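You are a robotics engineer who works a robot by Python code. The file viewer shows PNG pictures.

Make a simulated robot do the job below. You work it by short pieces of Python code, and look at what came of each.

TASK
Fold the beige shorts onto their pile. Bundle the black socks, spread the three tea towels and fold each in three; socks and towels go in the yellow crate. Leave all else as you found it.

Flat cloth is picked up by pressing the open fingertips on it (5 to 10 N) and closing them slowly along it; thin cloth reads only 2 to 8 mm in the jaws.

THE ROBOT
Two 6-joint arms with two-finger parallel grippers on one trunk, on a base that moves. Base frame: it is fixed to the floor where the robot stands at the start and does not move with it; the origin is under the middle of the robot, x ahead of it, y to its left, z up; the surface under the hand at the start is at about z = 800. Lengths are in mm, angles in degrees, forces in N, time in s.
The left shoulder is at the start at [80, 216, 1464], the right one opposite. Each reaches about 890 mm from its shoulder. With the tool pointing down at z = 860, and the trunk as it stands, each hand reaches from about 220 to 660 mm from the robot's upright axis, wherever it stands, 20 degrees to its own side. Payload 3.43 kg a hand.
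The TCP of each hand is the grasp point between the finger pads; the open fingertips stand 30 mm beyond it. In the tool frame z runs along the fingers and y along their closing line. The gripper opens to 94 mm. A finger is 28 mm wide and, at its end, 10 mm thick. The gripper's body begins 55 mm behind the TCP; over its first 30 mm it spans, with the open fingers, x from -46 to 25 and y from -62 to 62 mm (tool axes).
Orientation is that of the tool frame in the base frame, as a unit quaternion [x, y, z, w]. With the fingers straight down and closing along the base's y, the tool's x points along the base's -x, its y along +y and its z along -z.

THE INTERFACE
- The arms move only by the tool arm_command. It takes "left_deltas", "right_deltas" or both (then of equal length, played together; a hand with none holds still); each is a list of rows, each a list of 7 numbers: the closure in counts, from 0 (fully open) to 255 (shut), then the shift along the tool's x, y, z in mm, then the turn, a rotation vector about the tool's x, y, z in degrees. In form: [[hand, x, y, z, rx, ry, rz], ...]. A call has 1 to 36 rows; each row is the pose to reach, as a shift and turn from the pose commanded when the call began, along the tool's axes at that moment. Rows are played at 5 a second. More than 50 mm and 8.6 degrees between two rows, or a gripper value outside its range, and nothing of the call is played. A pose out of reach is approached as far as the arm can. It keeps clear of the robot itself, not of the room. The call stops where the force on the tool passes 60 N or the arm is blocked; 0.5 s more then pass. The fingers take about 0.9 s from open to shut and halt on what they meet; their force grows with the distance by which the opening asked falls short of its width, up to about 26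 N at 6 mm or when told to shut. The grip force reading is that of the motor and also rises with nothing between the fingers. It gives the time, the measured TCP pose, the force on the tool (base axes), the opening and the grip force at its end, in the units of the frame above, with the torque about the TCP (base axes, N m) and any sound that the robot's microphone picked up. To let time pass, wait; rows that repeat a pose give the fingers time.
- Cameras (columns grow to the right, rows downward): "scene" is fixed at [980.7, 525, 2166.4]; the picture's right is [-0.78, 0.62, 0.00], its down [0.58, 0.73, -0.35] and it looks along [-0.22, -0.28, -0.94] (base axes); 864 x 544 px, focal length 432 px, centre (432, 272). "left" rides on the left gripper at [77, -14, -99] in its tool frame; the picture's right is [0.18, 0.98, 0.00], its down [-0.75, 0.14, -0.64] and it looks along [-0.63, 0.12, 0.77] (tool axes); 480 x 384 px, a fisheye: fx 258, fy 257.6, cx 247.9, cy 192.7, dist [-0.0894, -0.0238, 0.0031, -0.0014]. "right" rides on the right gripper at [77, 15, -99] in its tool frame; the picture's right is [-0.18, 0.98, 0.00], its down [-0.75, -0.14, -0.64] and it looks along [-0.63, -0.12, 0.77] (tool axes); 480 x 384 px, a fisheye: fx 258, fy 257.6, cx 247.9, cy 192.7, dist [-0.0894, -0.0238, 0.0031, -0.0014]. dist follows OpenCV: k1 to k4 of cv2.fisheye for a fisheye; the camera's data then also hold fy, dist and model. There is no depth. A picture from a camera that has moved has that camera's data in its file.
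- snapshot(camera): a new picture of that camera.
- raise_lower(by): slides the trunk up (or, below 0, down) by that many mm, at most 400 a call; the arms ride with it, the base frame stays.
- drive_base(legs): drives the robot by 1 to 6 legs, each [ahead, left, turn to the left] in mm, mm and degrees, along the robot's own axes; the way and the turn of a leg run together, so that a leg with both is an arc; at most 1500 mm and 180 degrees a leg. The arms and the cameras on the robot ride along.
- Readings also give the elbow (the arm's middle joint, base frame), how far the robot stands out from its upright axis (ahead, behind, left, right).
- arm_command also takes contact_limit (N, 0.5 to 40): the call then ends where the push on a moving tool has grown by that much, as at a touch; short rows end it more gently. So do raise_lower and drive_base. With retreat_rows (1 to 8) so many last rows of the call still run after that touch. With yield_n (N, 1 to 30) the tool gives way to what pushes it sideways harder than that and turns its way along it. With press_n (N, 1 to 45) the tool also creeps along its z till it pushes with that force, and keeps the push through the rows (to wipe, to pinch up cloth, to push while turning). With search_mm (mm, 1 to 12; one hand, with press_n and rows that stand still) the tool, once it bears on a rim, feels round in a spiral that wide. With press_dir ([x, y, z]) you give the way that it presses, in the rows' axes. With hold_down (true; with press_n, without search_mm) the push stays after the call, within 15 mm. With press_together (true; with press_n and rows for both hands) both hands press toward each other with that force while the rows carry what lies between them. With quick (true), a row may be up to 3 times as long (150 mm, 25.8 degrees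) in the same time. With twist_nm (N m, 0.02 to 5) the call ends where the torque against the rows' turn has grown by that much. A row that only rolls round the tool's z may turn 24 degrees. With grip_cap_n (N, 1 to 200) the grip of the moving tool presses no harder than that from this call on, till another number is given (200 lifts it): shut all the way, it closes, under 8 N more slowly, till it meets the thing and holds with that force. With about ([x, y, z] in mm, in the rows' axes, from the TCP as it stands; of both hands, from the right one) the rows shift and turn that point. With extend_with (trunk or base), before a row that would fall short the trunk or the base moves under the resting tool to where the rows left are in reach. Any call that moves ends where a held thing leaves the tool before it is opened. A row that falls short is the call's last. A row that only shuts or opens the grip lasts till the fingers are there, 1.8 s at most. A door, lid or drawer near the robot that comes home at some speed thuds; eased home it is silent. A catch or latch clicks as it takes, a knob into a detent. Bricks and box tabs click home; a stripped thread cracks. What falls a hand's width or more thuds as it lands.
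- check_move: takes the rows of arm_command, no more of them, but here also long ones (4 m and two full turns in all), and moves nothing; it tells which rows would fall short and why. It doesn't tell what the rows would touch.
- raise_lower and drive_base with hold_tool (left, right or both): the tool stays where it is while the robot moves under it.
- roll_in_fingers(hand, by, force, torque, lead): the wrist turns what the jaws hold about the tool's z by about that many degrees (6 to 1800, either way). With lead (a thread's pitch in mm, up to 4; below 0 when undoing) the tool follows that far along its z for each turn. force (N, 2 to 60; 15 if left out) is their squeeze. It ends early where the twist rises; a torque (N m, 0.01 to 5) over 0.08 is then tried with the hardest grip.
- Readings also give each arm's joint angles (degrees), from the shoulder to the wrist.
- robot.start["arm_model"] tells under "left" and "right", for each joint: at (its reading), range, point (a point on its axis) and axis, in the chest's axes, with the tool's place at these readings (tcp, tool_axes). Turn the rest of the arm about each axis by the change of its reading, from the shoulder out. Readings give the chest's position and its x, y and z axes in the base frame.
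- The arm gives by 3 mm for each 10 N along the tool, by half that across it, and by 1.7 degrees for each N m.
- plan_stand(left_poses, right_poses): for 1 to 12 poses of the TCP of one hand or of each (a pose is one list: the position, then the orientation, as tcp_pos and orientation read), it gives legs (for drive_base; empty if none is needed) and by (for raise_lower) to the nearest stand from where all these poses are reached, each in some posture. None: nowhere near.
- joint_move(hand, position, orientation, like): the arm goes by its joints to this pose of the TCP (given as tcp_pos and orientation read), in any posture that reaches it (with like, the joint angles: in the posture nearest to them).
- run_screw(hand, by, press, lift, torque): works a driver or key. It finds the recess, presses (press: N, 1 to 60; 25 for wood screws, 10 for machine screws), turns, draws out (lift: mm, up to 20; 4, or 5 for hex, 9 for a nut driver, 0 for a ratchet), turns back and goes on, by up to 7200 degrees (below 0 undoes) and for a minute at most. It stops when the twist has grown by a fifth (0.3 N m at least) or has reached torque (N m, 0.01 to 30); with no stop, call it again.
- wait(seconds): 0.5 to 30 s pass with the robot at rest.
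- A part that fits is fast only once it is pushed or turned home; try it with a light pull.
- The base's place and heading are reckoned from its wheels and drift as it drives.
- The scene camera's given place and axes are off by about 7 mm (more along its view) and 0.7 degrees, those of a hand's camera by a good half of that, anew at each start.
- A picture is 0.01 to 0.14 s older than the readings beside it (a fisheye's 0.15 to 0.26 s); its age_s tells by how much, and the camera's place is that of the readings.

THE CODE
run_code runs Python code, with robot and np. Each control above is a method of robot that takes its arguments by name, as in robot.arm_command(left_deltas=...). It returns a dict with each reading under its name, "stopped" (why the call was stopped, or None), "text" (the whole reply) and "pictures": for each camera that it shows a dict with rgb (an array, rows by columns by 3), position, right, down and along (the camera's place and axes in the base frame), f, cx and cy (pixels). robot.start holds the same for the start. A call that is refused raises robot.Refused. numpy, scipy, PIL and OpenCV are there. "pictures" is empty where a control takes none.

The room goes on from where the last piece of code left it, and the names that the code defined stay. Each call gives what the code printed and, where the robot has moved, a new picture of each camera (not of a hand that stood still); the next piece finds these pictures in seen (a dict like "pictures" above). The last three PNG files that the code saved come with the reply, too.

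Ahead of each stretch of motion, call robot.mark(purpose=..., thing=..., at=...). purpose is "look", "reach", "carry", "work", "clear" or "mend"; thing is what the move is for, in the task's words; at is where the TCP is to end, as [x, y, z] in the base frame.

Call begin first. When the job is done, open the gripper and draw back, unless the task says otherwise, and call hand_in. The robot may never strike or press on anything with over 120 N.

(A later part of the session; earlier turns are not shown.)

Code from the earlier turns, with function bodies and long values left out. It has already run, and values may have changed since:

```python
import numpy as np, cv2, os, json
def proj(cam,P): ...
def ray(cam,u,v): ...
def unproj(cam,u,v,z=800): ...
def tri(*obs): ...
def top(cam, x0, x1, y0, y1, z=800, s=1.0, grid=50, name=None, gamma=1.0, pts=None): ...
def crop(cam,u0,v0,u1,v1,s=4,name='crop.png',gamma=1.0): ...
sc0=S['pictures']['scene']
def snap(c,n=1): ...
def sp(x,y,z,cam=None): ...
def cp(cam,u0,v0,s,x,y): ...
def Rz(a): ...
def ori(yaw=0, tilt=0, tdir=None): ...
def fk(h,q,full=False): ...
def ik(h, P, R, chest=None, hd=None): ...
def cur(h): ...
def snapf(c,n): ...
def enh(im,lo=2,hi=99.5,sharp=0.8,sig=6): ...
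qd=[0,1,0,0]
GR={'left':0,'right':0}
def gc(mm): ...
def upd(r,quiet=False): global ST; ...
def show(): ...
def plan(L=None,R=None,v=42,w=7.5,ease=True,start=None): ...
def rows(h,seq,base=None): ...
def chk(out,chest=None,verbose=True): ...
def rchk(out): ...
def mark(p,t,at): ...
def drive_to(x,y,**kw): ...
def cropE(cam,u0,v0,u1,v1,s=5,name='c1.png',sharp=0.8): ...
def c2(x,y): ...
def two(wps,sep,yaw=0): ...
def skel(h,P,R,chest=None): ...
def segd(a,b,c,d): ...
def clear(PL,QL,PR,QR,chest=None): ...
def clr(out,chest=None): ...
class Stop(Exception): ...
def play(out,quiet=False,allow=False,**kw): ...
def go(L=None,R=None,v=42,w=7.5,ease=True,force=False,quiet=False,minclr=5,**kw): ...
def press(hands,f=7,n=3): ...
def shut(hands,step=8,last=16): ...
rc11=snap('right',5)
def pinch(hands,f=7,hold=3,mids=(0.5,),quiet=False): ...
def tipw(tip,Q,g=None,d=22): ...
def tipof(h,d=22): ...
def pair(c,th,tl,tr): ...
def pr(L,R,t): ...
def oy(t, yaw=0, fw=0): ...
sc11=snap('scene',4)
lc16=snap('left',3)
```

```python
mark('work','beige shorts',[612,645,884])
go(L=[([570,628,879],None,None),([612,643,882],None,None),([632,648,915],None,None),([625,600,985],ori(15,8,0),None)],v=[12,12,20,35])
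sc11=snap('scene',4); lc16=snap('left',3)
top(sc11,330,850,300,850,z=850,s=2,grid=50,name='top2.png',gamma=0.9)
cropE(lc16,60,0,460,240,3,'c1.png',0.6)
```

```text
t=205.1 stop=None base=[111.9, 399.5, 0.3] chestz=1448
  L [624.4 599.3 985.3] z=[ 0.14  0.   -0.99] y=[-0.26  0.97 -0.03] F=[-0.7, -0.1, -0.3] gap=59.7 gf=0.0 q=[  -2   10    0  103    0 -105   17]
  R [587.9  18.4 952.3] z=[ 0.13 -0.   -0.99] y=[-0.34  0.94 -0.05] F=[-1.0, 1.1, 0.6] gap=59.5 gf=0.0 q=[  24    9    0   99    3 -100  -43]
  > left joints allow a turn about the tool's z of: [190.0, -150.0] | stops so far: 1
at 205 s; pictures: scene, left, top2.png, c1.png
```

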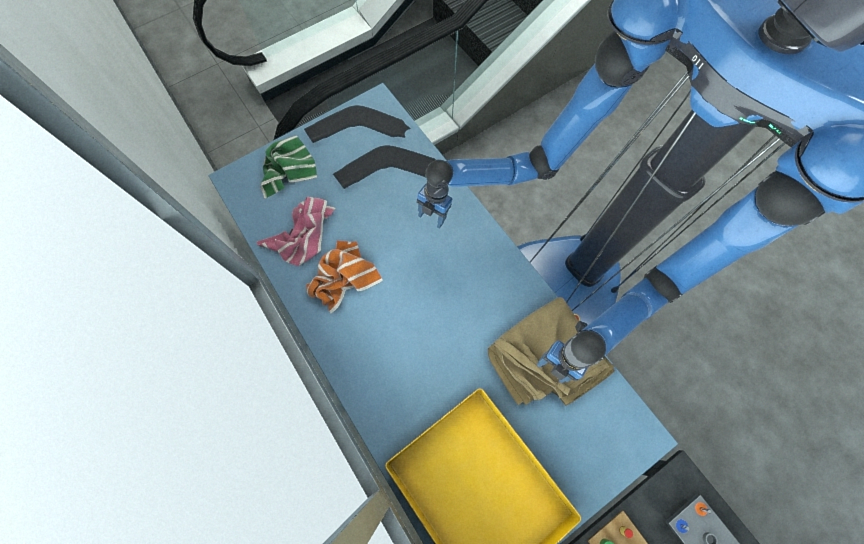

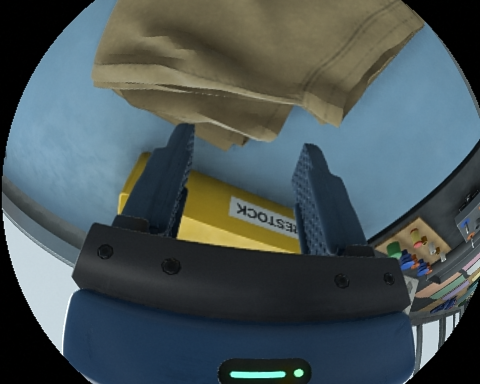

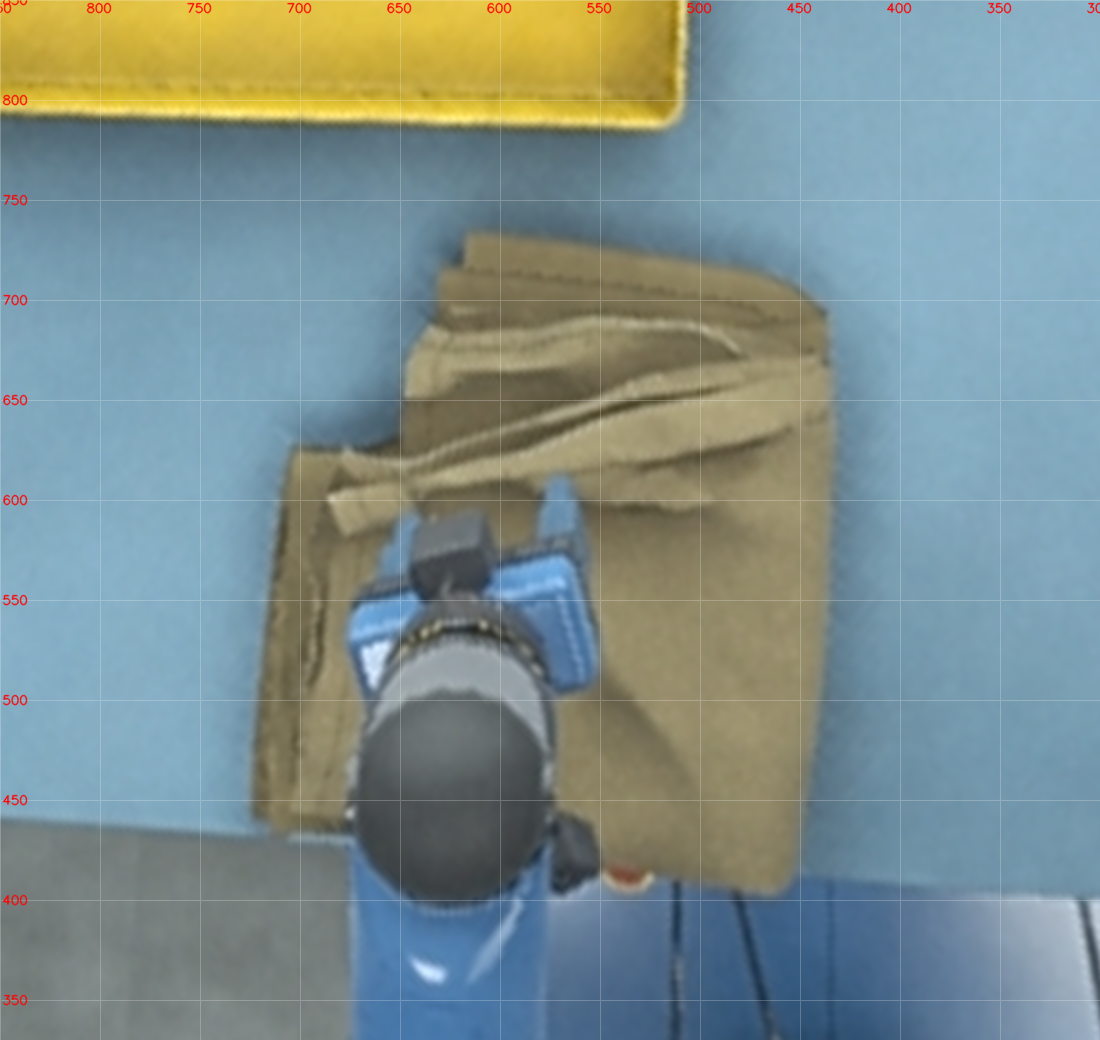

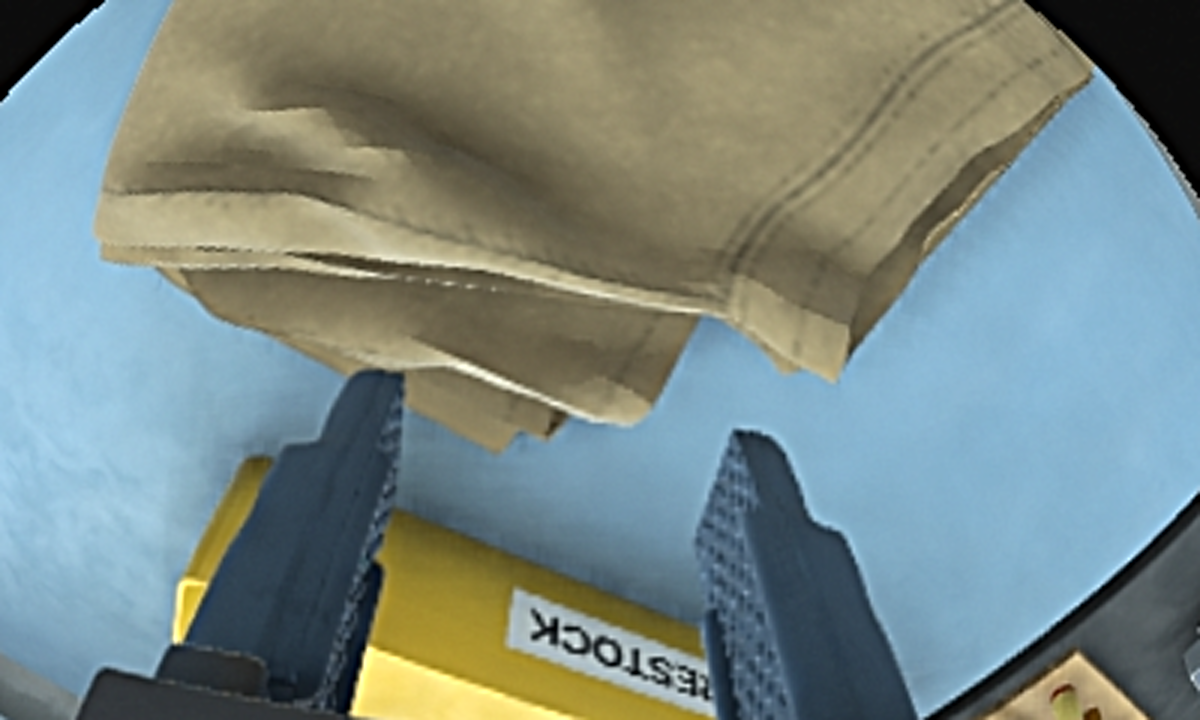

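```python
for p in ((440,143),(520,70),(580,10),(415,125),(330,40)):
    print(p,[unproj(sc0,*p,z).round().tolist() for z in (0,200)])
print('foot R',unproj(rc11,42,75,0).round(),unproj(rc11,80,74,0).round(),'foot L',unproj(rc11,420,44,0).round())
print(robot.plan_stand(left_poses=[[410,-400,832]+qd,[410,-180,832]+qd,[810,30,832]+qd],right_poses=[[690,-610,832]+qd,[712,-370,832]+qd,[810,-150,832]+qd])['text'])
top(sc0,-500,600,-1200,100,z=0,s=0.9,grid=100,name='top.png')
```

```text
(440, 143) [[-81.0, -733.0, 0.0], [17.0, -617.0, 200.0]]
(520, 70) [[-846.0, -853.0, 0.0], [-677.0, -726.0, 200.0]]
(580, 10) [[-1537.0, -992.0, 0.0], [-1304.0, -852.0, 200.0]]
(415, 125) [[-45.0, -932.0, 0.0], [50.0, -797.0, 200.0]]
(330, 40) [[-26.0, -1839.0, 0.0], [67.0, -1620.0, 200.0]]
foot R [ 193. -859.    0.] [ 362. -572.    0.] foot L [474. 947.   0.]
legs: None
by: None
at 205 s; pictures: scene, top.png
```

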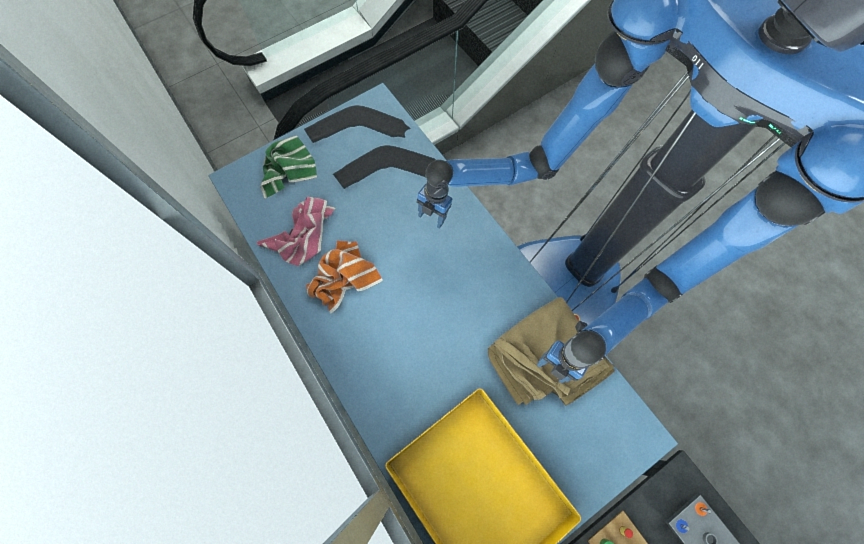

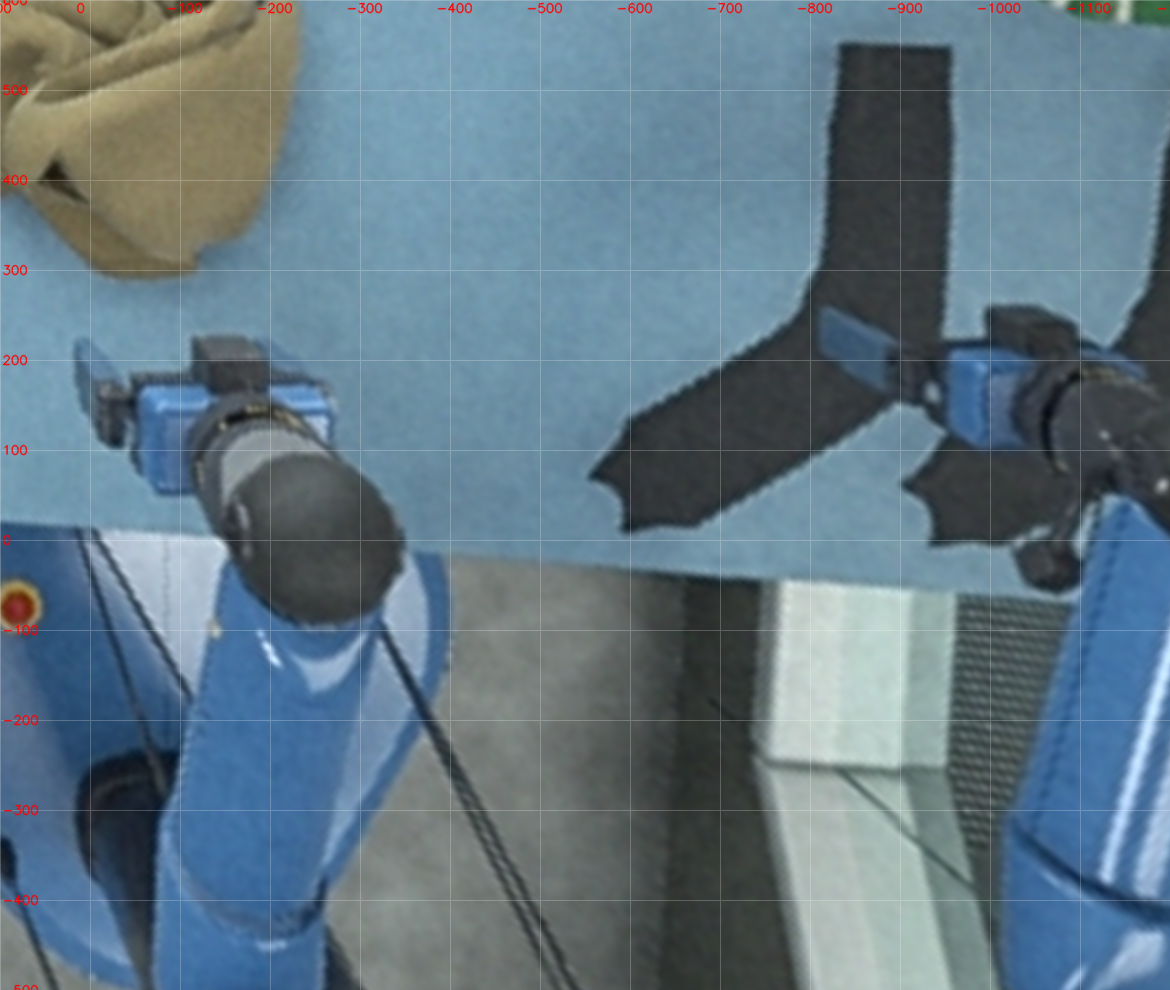

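```python
print(robot.plan_stand(left_poses=[[410,-400,832]+qd,[410,-180,832]+qd],right_poses=[[670,-605,832]+qd,[700,-370,832]+qd])['text'])
ch=np.array([130,-190,1448.])
for nm,PL,yl,PR,yr in (('pick',[405,-420,832],120,[665,-605,832],90),('put',[415,-195,832],120,[695,-365,832],90)):
    print(nm,ik('left',PL,ori(yl),ch),ik('right',PR,ori(yr),ch),clear(PL,ori(yl),PR,ori(yr),ch))
```

```text
legs: [[75.0, -675.0, 0.0], [0.0, 0.0, -15.0]]
by: -100.0
pick {'q1': -67, 'q2': 24, 'q4': 55, 'roll': 0, 'pitch': -79, 'spin': -174, 'D': 638, 'ok': False} {'q1': 24, 'q2': 26, 'q4': 52, 'roll': 0, 'pitch': -78, 'spin': 114, 'D': 644, 'ok': True} (14, 'fore', 'upper')
put {'q1': -47, 'q2': -8, 'q4': 96, 'roll': 0, 'pitch': -88, 'spin': 167, 'D': 510, 'ok': True} {'q1': -4, 'q2': 24, 'q4': 56, 'roll': 0, 'pitch': -79, 'spin': 85, 'D': 636, 'ok': True} (108, 'fore', 'fore')
at 205 s; pictures: scene
```

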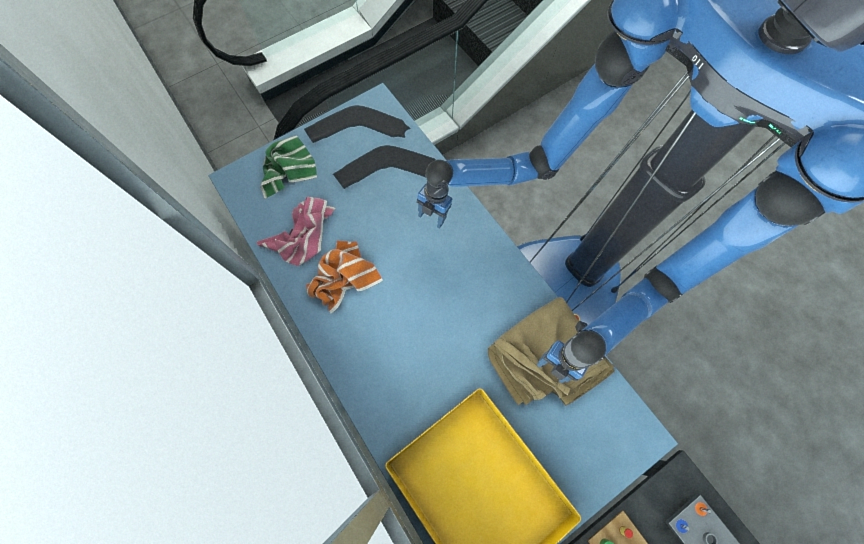

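```python
mark('reach','black socks',[601,-612,952])
drive_to(125,-230)
sc12=snap('scene',4); rc17=snap('right',3); lc17=snap('left',3)
top(sc12,330,850,300,850,z=850,s=2,grid=50,name='top2.png',gamma=0.9)
top(rc17,500,780,-700,-280,z=802,s=2.5,grid=20,name='top.png',gamma=0.7)
```

```text
t=209.7 stop=None base=[116.0, -233.7, -0.6] chestz=1448
  L [633.2 -42.  985.7] z=[ 0.14  0.   -0.99] y=[-0.25  0.97 -0.03] F=[-0.1, -0.4, 0.9] gap=59.7 gf=0.0 q=[  -2   10    0  103    0 -105   17]
  R [ 589.9 -622.6  951.8] z=[ 0.13 -0.   -0.99] y=[-0.33  0.94 -0.05] F=[-0.7, -1.4, 1.8] gap=59.5 gf=0.0 q=[  24    9    0   99    3 -100  -43]
  > stops so far: 1
at 210 s; pictures: scene, right, left, top2.png, top.png
```

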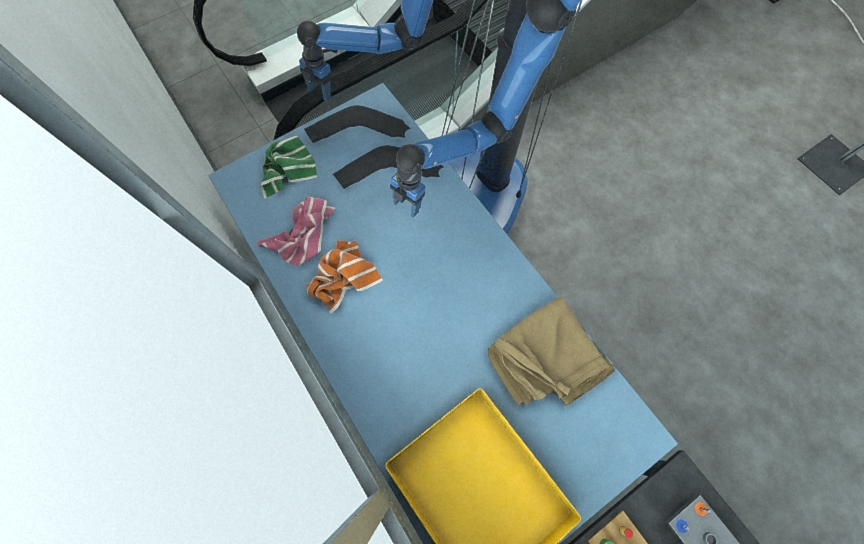

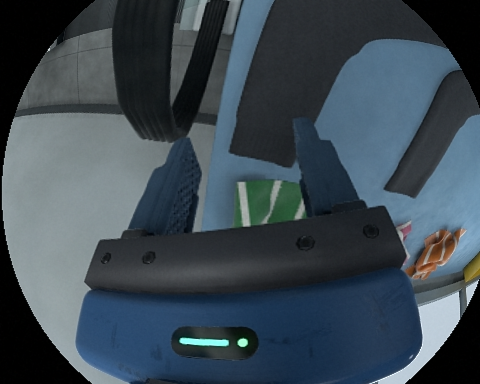

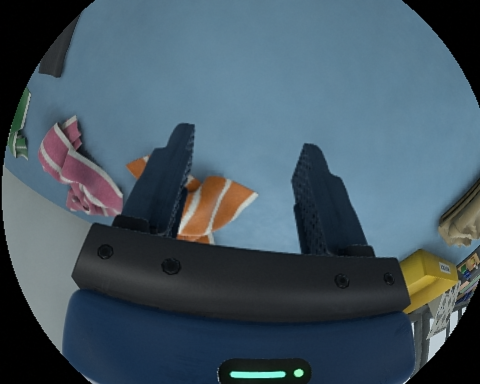

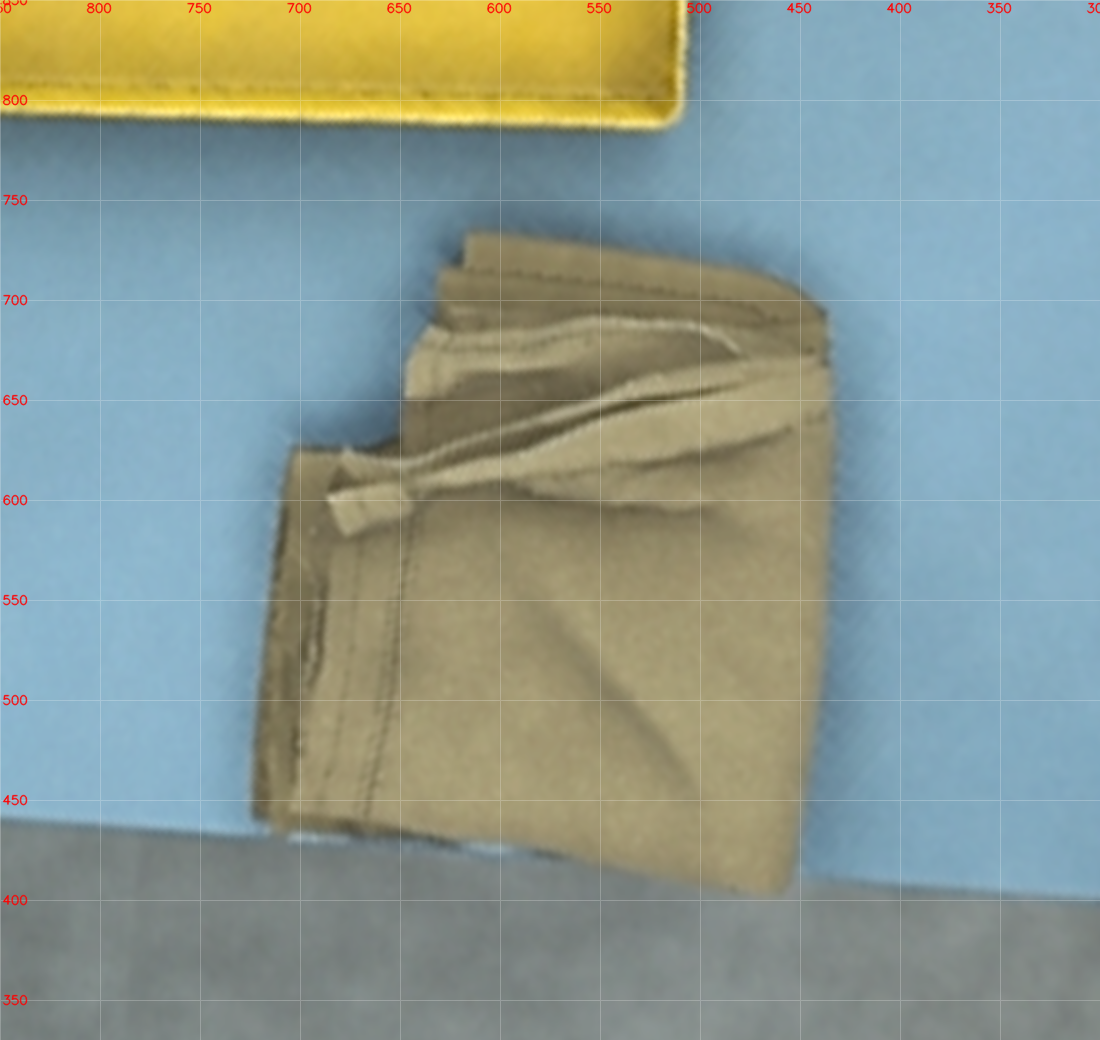

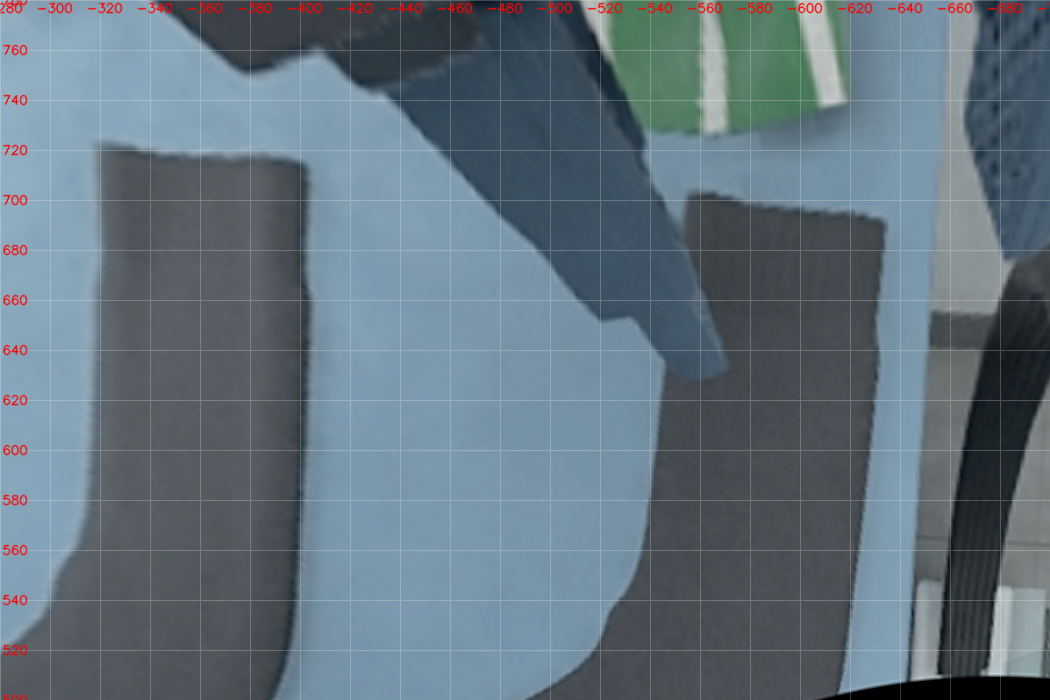

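```python
from scipy.optimize import minimize
from scipy import ndimage as ndi
X0,X1,Y0,Y1=330,730,-660,-130
im=top(sc11,X0,X1,Y0,Y1,z=802,s=2,grid=0)
g=im.astype(float); m=(g.max(2)<95)&(np.abs(g[...,1]-g[...,0])<18)
m=ndi.binary_opening(m,iterations=2); lab,n=ndi.label(m); sz=ndi.sum(m,lab,range(1,n+1)); ids=np.argsort(sz)[::-1][:2]+1
def w(rc): return np.stack([X1-(rc[:,0]+.5)/2,Y1-(rc[:,1]+.5)/2],1)
A,B=[w(np.argwhere(lab==i)) for i in ids]
if A[:,1].mean()<B[:,1].mean(): A,B=B,A
print(len(A)/4,len(B)/4,A.mean(0),B.mean(0))
def ang(P): u,s,vt=np.linalg.svd(P-P.mean(0),full_matrices=False); v=vt[0]*np.sign(vt[0][0]); return np.degrees(np.arctan2(v[1],v[0]))
dth=ang(A)-ang(B); print(ang(A),ang(B),dth)
def s2s1(p): return A.mean(0)+Rz(dth)[:2,:2]@(np.array(p,float)-B.mean(0))
top(sc11,X0,X1,Y0,Y1,z=802,s=2.2,grid=20,name='top.png',gamma=0.7,pts=[s2s1(p) for p in ((689,-571),(681,-648),(402,-376),(359,-396))]+[(652,-605),(410,-445),s2s1((652,-605)),s2s1((410,-445))])
print(s2s1((652,-605)),s2s1((410,-445)))
```

```text
40274.5 34599.0 [ 507.57475264 -295.49680629] [ 504.95714472 -542.96746655]
-38.24059654342901 -35.3334078201289 -2.9071887233001092
[ 651.28218271 -364.90725967] [ 417.70855567 -192.83936391]
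at 210 s; pictures: top.png
```

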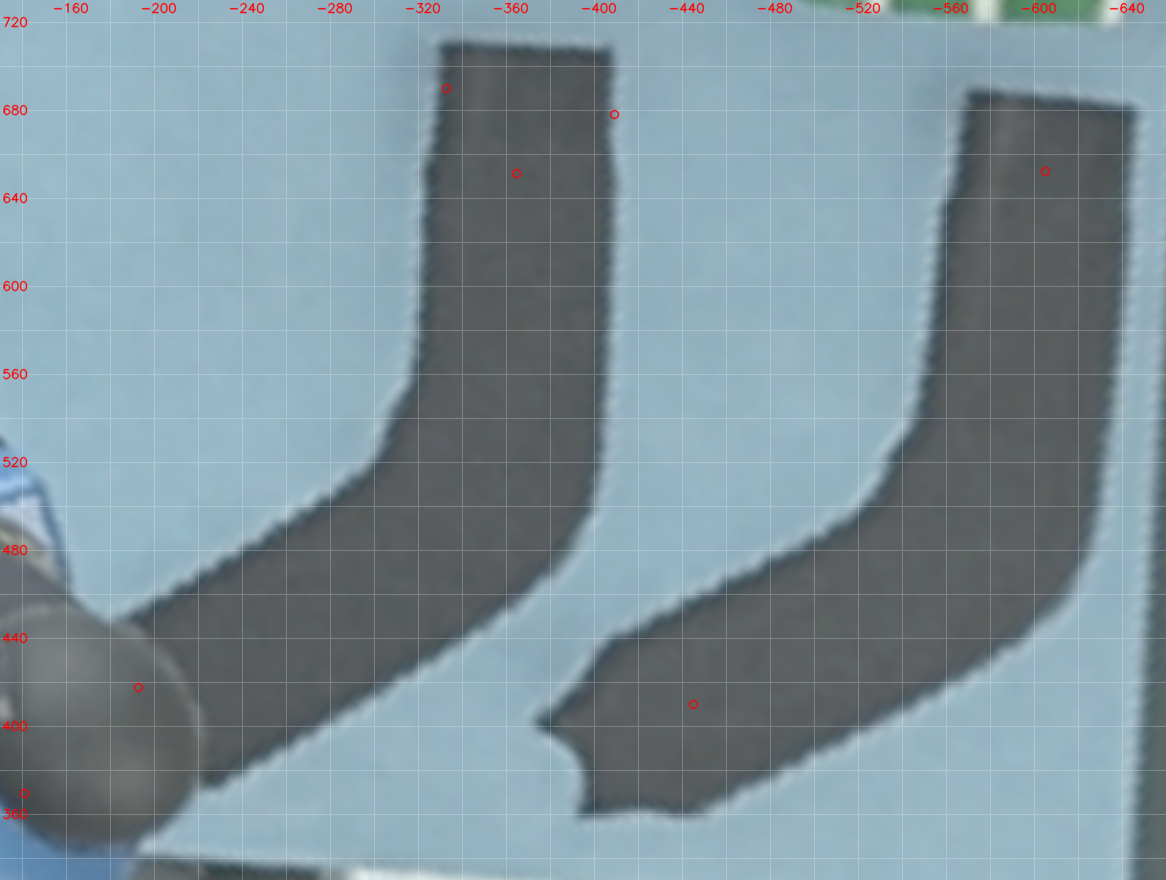

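```python
mark('reach','black socks',[660,-590,890])
go(L=[([520,-230,975],ori(22,4,-30),50),([412,-418,895],ori(25),42)],R=[([635,-595,945],ori(-45,3,0),50),([660,-590,895],ori(-96),42)],v=42,w=8)
lc18=snap('left',3); rc18=snap('right',3)
top(lc18,330,560,-620,-300,z=802,s=3,grid=20,name='top.png',gamma=0.7)
top(rc18,560,760,-680,-480,z=802,s=4,grid=20,name='top2.png',gamma=0.7)
```

```text
Traceback (most recent call last):
  File "code78", line 3, in <module>
    go(L=[([520,-230,975],ori(22,4,-30),50),([412,-418,895],ori(25),42)],R=[([635,-595,945],ori(-45,3,0),50),([660,-590,895],ori(-96),42)],v=42,w=8)
    ~~^^^^^^^^^^^^^^^^^^^^^^^^^^^^^^^^^^^^^^^^^^^^^^^^^^^^^^^^^^^^^^^^^^^^^^^^^^^^^^^^^^^^^^^^^^^^^^^^^^^^^^^^^^^^^^^^^^^^^^^^^^^^^^^^^^^^^^^^^^^^^^
  File "code45", line 13, in go
    if c[0][0]<minclr: raise Stop('clearance %s'%(c,))
                       ^^^^^^^^^^^^^^^^^^^^^^^^^^^^^^^
Stop: clearance ((-5, 'fore', 'upper'), 15)
at 210 s; pictures: none, as the robot has not moved
```

```python
for zl,zr in ((833,833),(870,890),(960,960)):
  for nm,Q in (('along',ori(25)),('across15',ori(-65,15,-65)),('across25',ori(-65,25,-65))):
    w=tipw((412,-418,zl-30),Q,None,30)
    print(zl,nm,clear(w[0],Q,[660,-590,zr],ori(-96)),ik('left',w[0],Q))
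```

```text
833 along (25, 'fore', 'fore') {'q1': -61, 'q2': 16, 'q4': 67, 'roll': 0, 'pitch': -83, 'spin': 87, 'D': 608, 'ok': True}
833 across15 (65, 'fore', 'upper') {'q1': -60, 'q2': 6, 'q4': 80, 'roll': 1, 'pitch': -71, 'spin': -4, 'D': 571, 'ok': True}
833 across25 (101, 'fore', 'upper') {'q1': -60, 'q2': 0, 'q4': 84, 'roll': 2, 'pitch': -59, 'spin': -5, 'D': 556, 'ok': True}
870 along (3, 'fore', 'upper') {'q1': -61, 'q2': 15, 'q4': 75, 'roll': 0, 'pitch': -91, 'spin': 87, 'D': 584, 'ok': True}
870 across15 (43, 'fore', 'upper') {'q1': -60, 'q2': 5, 'q4': 87, 'roll': 1, 'pitch': -77, 'spin': -4, 'D': 544, 'ok': True}
870 across25 (78, 'fore', 'upper') {'q1': -60, 'q2': -1, 'q4': 92, 'roll': 2, 'pitch': -66, 'spin': -5, 'D': 528, 'ok': True}
960 along (-6, 'cam', 'upper') {'q1': -61, 'q2': 16, 'q4': 91, 'roll': 0, 'pitch': -107, 'spin': 87, 'D': 531, 'ok': True}
960 across15 (28, 'wrist', 'upper') {'q1': -60, 'q2': 6, 'q4': 102, 'roll': 1, 'pitch': -93, 'spin': -4, 'D': 486, 'ok': True}
960 across25 (43, 'body', 'upper') {'q1': -60, 'q2': 0, 'q4': 107, 'roll': 2, 'pitch': -82, 'spin': -4, 'D': 465, 'ok': True}
at 210 s; pictures: none, as the robot has not moved
```

```python
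mark('reach','black socks',[660,-590,895])
go(L=[([520,-220,950],ori(22,4,-30),50),([414,-402,868],ori(25),42)],R=[([635,-598,950],ori(-45,3,0),50),([660,-592,900],ori(-96),42)],v=42,w=8)
lc18=snap('left',3); rc18=snap('right',3)
top(lc18,330,560,-620,-300,z=802,s=3,grid=20,name='top.png',gamma=0.7)
top(rc18,560,760,-680,-480,z=802,s=4,grid=20,name='top2.png',gamma=0.7)
```

```text
Traceback (most recent call last):
  File "code80", line 3, in <module>
    go(L=[([520,-220,950],ori(22,4,-30),50),([414,-402,868],ori(25),42)],R=[([635,-598,950],ori(-45,3,0),50),([660,-592,900],ori(-96),42)],v=42,w=8)
    ~~^^^^^^^^^^^^^^^^^^^^^^^^^^^^^^^^^^^^^^^^^^^^^^^^^^^^^^^^^^^^^^^^^^^^^^^^^^^^^^^^^^^^^^^^^^^^^^^^^^^^^^^^^^^^^^^^^^^^^^^^^^^^^^^^^^^^^^^^^^^^^^
  File "code45", line 17, in go
    if 'every row is in reach' not in t or 'short' in t: raise Stop(t)
                                                         ^^^^^^^^^^^^^
Stop: left hand would fall short: row 15, 16 (row 15: the arm would meet the robot's body; short by 14.0 mm and 0.0 degrees; no clear posture reaches the last pose from here; it does with the base -100.0 mm ahead and 0.0 to the left; it does with the tool turned by [-14.0, 5.0, 0.0] degrees about the base axes; with extend_with the robot looks for a place from which the rows are in reach)
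at 210 s; pictures: scene
```

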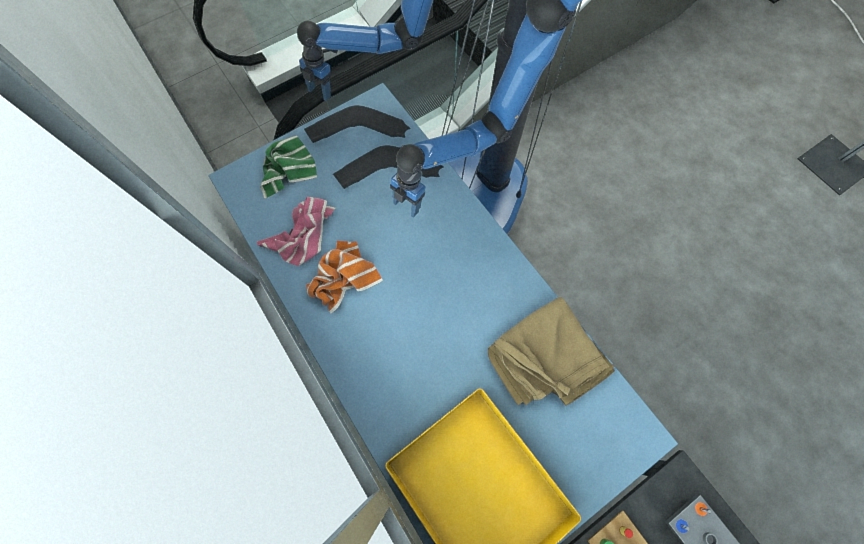

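```python
QT=ori(-65,16,-65)
out=plan(L=[([520,-200,950],ori(-25,8,-50),50),tipw((414,-405,850),QT,46,30),tipw((412,-425,803),QT,46,30)],R=[([635,-598,950],ori(-45,3,0),50),([660,-592,895],ori(-96),42),([660,-592,832],ori(-96),42)],v=42,w=8)
print(chk(out),clr(out)); t=rchk(out)
```

```text
True ((54, 'fore', 'upper'), 15)
check(18 rows): left hand would fall short: row 15, 16, 17, 18 (row 15: the arm would meet the robot's body; short by 8.0 mm and 2.0 degrees; no clear posture reaches the last pose from here; it does with the base -100.0 mm ahead and 0.0 to the left; it does with the tool turned by [-6.0, 13.0, -4.0] degrees about the base axes; with extend_with the robot looks for a place from which the rows are in reach)
at 210 s; pictures: scene
```

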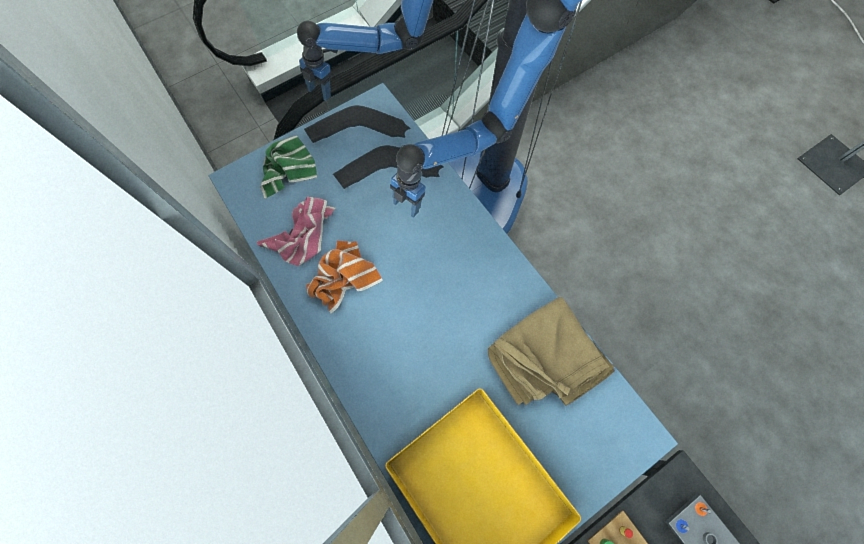

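```python
mark('reach','black socks',[660,-590,895])
drive_to(42,-236)
upd(robot.raise_lower(by=-60),True)
go(L=[([490,-230,915],ori(22,4,-30),50),([414,-405,872],ori(25),42)],R=[([600,-600,900],ori(-45,3,0),50),([660,-592,895],ori(-96),42)],v=42,w=8)
lc18=snap('left',3); rc18=snap('right',3)
top(lc18,330,560,-620,-300,z=802,s=3,grid=20,name='top.png',gamma=0.7)
top(rc18,560,760,-680,-480,z=802,s=4,grid=20,name='top2.png',gamma=0.7)
```

```text
t=211.3 stop=None base=[43.9, -237.8, -0.3] chestz=1448
  L [553.9 -42.1 987.7] z=[ 0.14  0.   -0.99] y=[-0.25  0.97 -0.03] F=[-0.2, 0.7, -2.4] gap=59.7 gf=0.0 q=[  -2   10    0  103    0 -105   17]
  R [ 512.3 -622.8  954.2] z=[ 0.14 -0.   -0.99] y=[-0.33  0.94 -0.05] F=[-0.5, 1.9, -0.5] gap=59.5 gf=0.1 q=[  24    9    0   99    3 -100  -43]
  > stops so far: 1
t=216.8 stop=None base=[43.9, -237.8, -0.3] chestz=1388
  L [ 414.6 -403.2  871.5] z=[ 0. -0. -1.] y=[-0.42  0.91 -0.  ] F=[-1.1, 0.1, 0.0] gap=43.7 gf=0.1 q=[ -52   20    0   80    0 -100   77]
  R [ 659.5 -591.6  894.3] z=[-0.   -0.01 -1.  ] y=[ 0.99 -0.1  -0.  ] F=[-1.4, 0.5, -0.4] gap=43.5 gf=0.1 q=[ 14  35   0  60   0 -94  82]
  > left joints allow a turn about the tool's z of: [250.0, -90.0] | right joints allow a turn about the tool's z of: [90.0, -250.0] | stops so far: 1
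at 217 s; pictures: scene, right, left, top.png, top2.png
```

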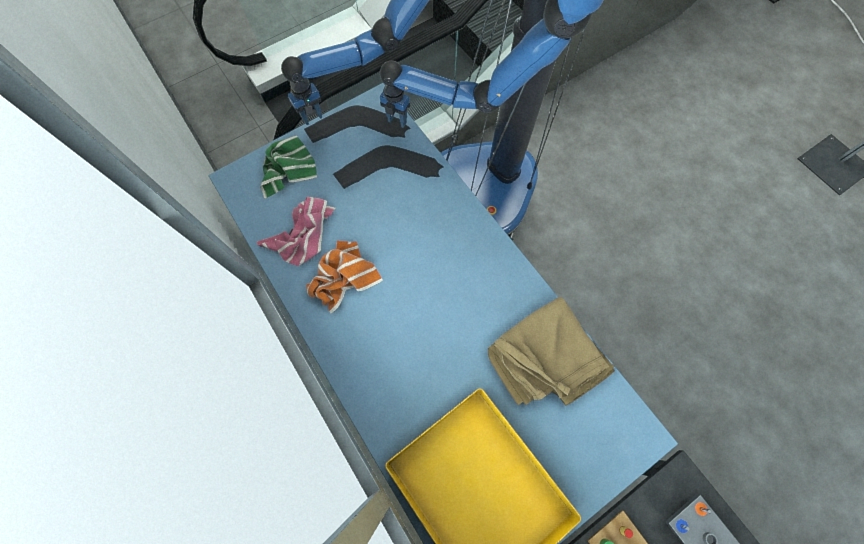

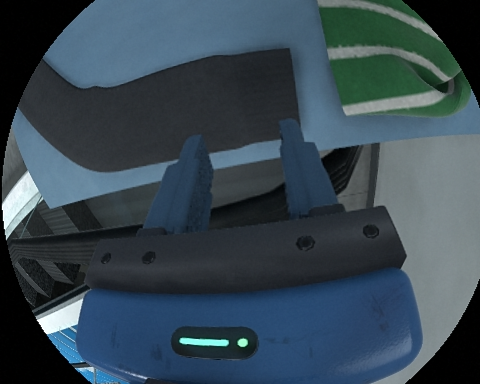

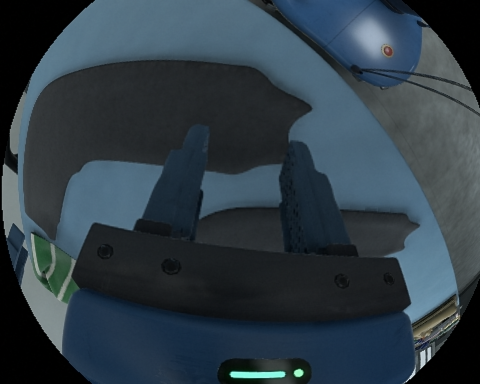

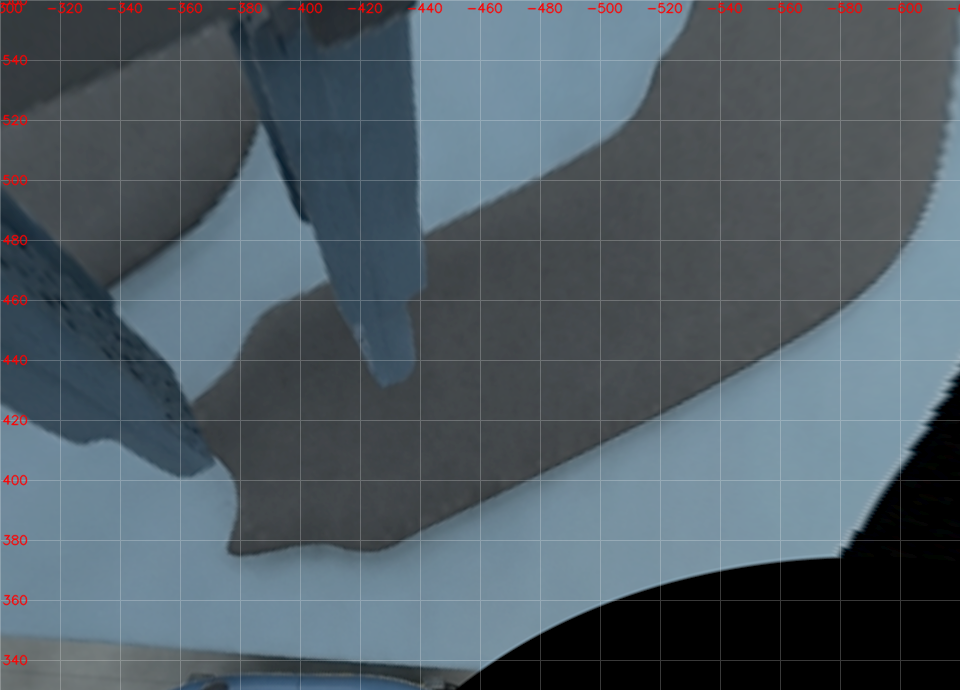

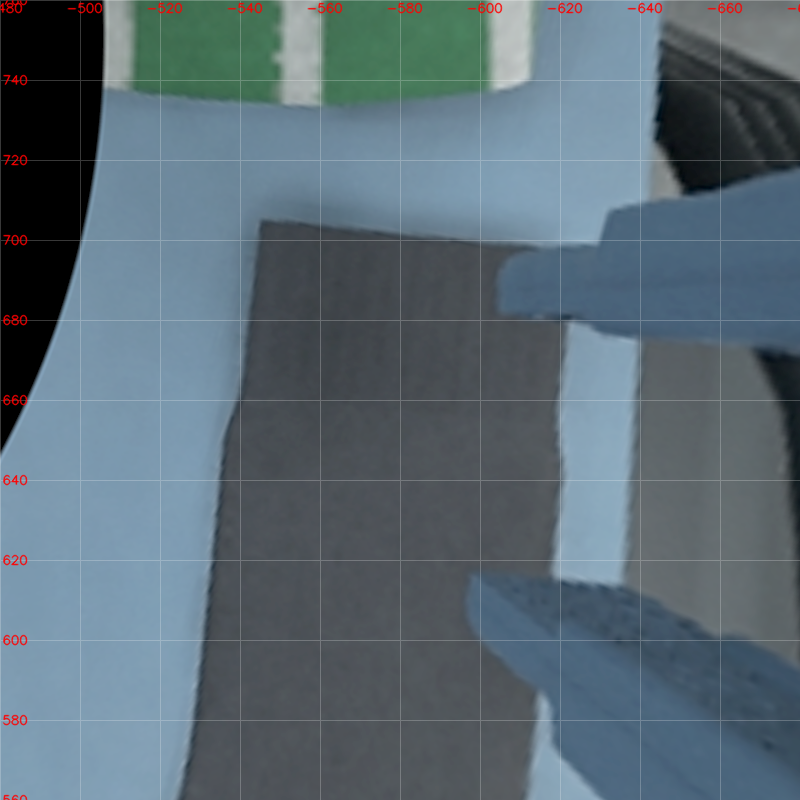

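```python
def pinch(hands,f=6,hold=3,mids=(0.5,),shift=None,quiet=False):
    kw={}
    for h in hands:
        g0=GR[h]; s=np.zeros(3) if not shift or h not in shift else cur(h)[1].T@np.array([*shift[h],0.][:3],float)
        kw[h+'_deltas']=[[g0,0,0,0,0,0,0]]*hold+[[float(round(g0+(255-g0)*m)),*(s*m).round(2).tolist(),0,0,0] for m in mids]+[[255,*s.round(2).tolist(),0,0,0]]*2
    r=robot.arm_command(**kw,press_n=f)
    for h in hands: GR[h]=255
    upd(r,quiet)
    if r['stopped']: raise Stop(r['stopped'])
    return r
mark('reach','black socks',[667,-581,832])
go(L=[([421,-412,835],ori(25),42)],R=[([667,-581,835],ori(-96),42)],v=20,quiet=True)
pinch(['left','right'],6,shift={'right':(-12,1.3),'left':(5,-11)})
cropE(snap('left',2),40,40,400,260,3,'c1.png',0.6); cropE(snap('right',2),40,40,400,260,3,'c2.png',0.6)
```

```text
t=221.7 stop=None base=[43.9, -237.8, -0.3] chestz=1388
  L [ 425.8 -423.3  832.5] z=[ 0. -0. -1.] y=[-0.43  0.9  -0.  ] F=[0.2, 1.1, 6.1] gap=3.9 gf=9.8 q=[-52  25   0  66   0 -90  78]
  R [ 655.  -578.8  832.8] z=[ 0.    0.01 -1.  ] y=[ 0.99 -0.1   0.  ] F=[0.2, -0.9, 6.7] gap=4.8 gf=4.7 q=[ 13  35   0  48   0 -83  83]
  > left joints allow a turn about the tool's z of: [250.0, -90.0] | right joints allow a turn about the tool's z of: [90.0, -250.0] | stops so far: 1
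at 222 s; pictures: scene, right, left, c1.png, c2.png
```

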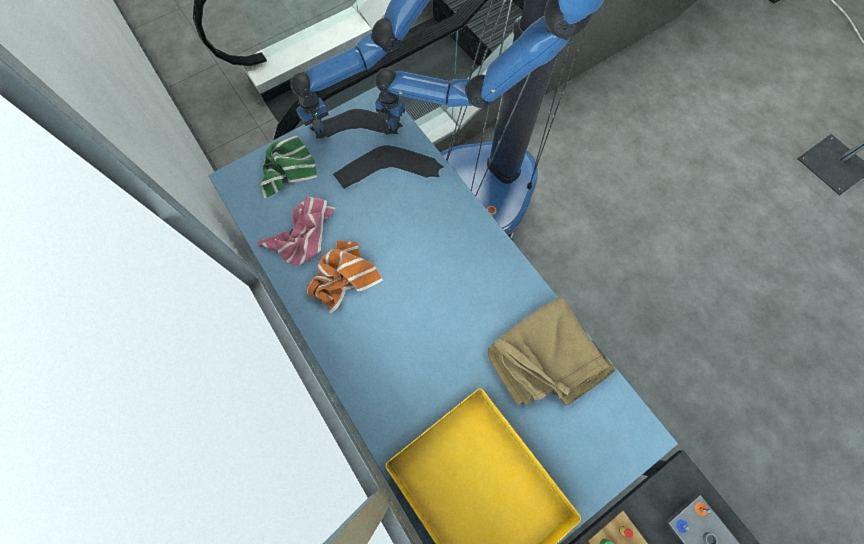

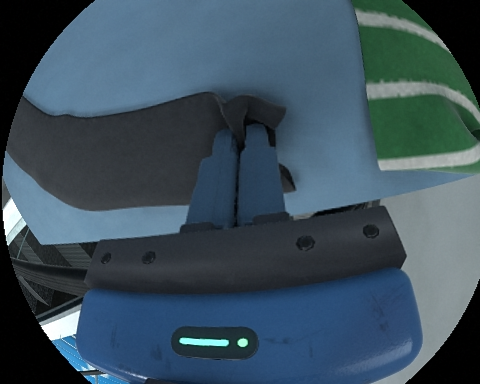

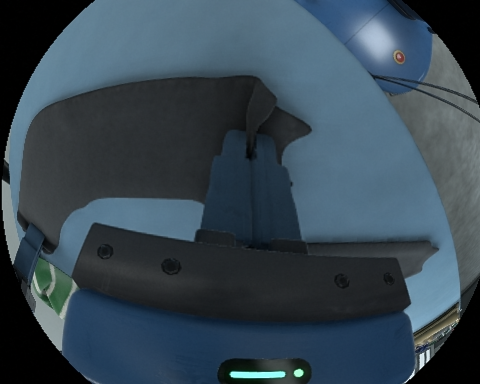

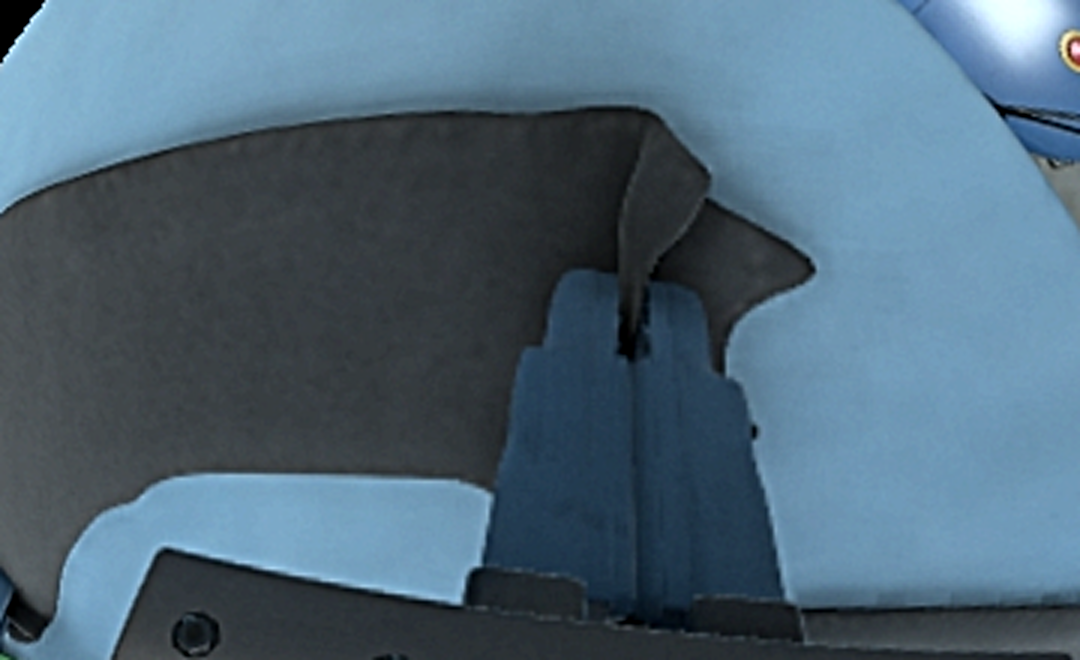

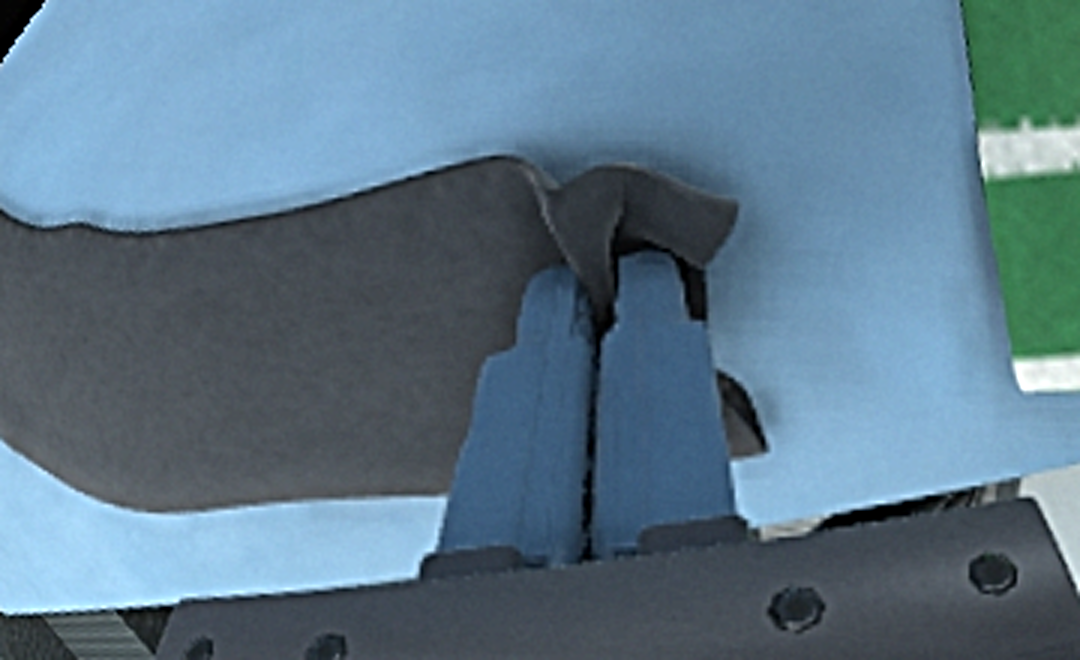

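```python
n=np.array([-0.50,-0.865,0]); TC=np.array([676,-347,832.]); TT=np.array([435.6,-207,832.]); up=np.array([0,0,1.])
n0=np.array([-0.563,-0.827,0]); PC=cur('right')[0]; PT=cur('left')[0]
mark('carry','black socks',TC+20*up)
Lw=[(PT+np.array([-4,12,55]),ori(26,3,0),None),(TT+112*n+128*up,ori(29,14,-10),None),(TT+60*n+75*up,ori(29,6,0),None),(TT+12*n+22*up,ori(29),None)]
Rw=[(PC+np.array([-8,14,55]),ori(-95),None),(TC+112*n+128*up,ori(-92,6,0),None),(TC+60*n+75*up,ori(-92,2,0),None),(TC+12*n+22*up,ori(-92),None)]
go(Lw,Rw,v=24)
lc19=snap('left',3); rc19=snap('right',3)
top(lc19,330,600,-440,-120,z=803,s=3,grid=20,name='top.png',gamma=0.6)
top(rc19,540,780,-460,-260,z=803,s=4,grid=20,name='top2.png',gamma=0.6)
top(snap('scene',4),330,760,-660,-100,z=803,s=2,grid=20,name='top3.png',gamma=0.6)
```

```text
Traceback (most recent call last):
  File "code84", line 7, in <module>
    go(Lw,Rw,v=24)
    ~~^^^^^^^^^^^^
  File "code45", line 13, in go
    if c[0][0]<minclr: raise Stop('clearance %s'%(c,))
                       ^^^^^^^^^^^^^^^^^^^^^^^^^^^^^^^
Stop: clearance ((2, 'fore', 'fore'), 2)
at 222 s; pictures: none, as the robot has not moved
```

```python
Lw[0]=(PT+np.array([-6,30,60]),ori(26,6,-50),None); Rw[0]=(PC+np.array([-8,30,60]),ori(-95),None)
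go(Lw,Rw,v=24)
lc19=snap('left',3); rc19=snap('right',3)
top(lc19,330,600,-440,-120,z=803,s=3,grid=20,name='top.png',gamma=0.6)
top(rc19,540,780,-460,-260,z=803,s=4,grid=20,name='top2.png',gamma=0.6)
top(snap('scene',4),330,760,-660,-100,z=803,s=2,grid=20,name='top3.png',gamma=0.6)
```

```text
Traceback (most recent call last):
  File "code85", line 3, in <module>
    go(Lw,Rw,v=24)
    ~~^^^^^^^^^^^^
  File "code45", line 17, in go
    if 'every row is in reach' not in t or 'short' in t: raise Stop(t)
                                                         ^^^^^^^^^^^^^
Stop: right hand would fall short: row 6, 7 (row 6: the arm would meet the other arm; short by 20.0 mm and 1.0 degrees; the last pose is in reach with the trunk moved by -150.0 mm; with extend_with the robot looks for a place from which the rows are in reach)
at 222 s; pictures: scene
```

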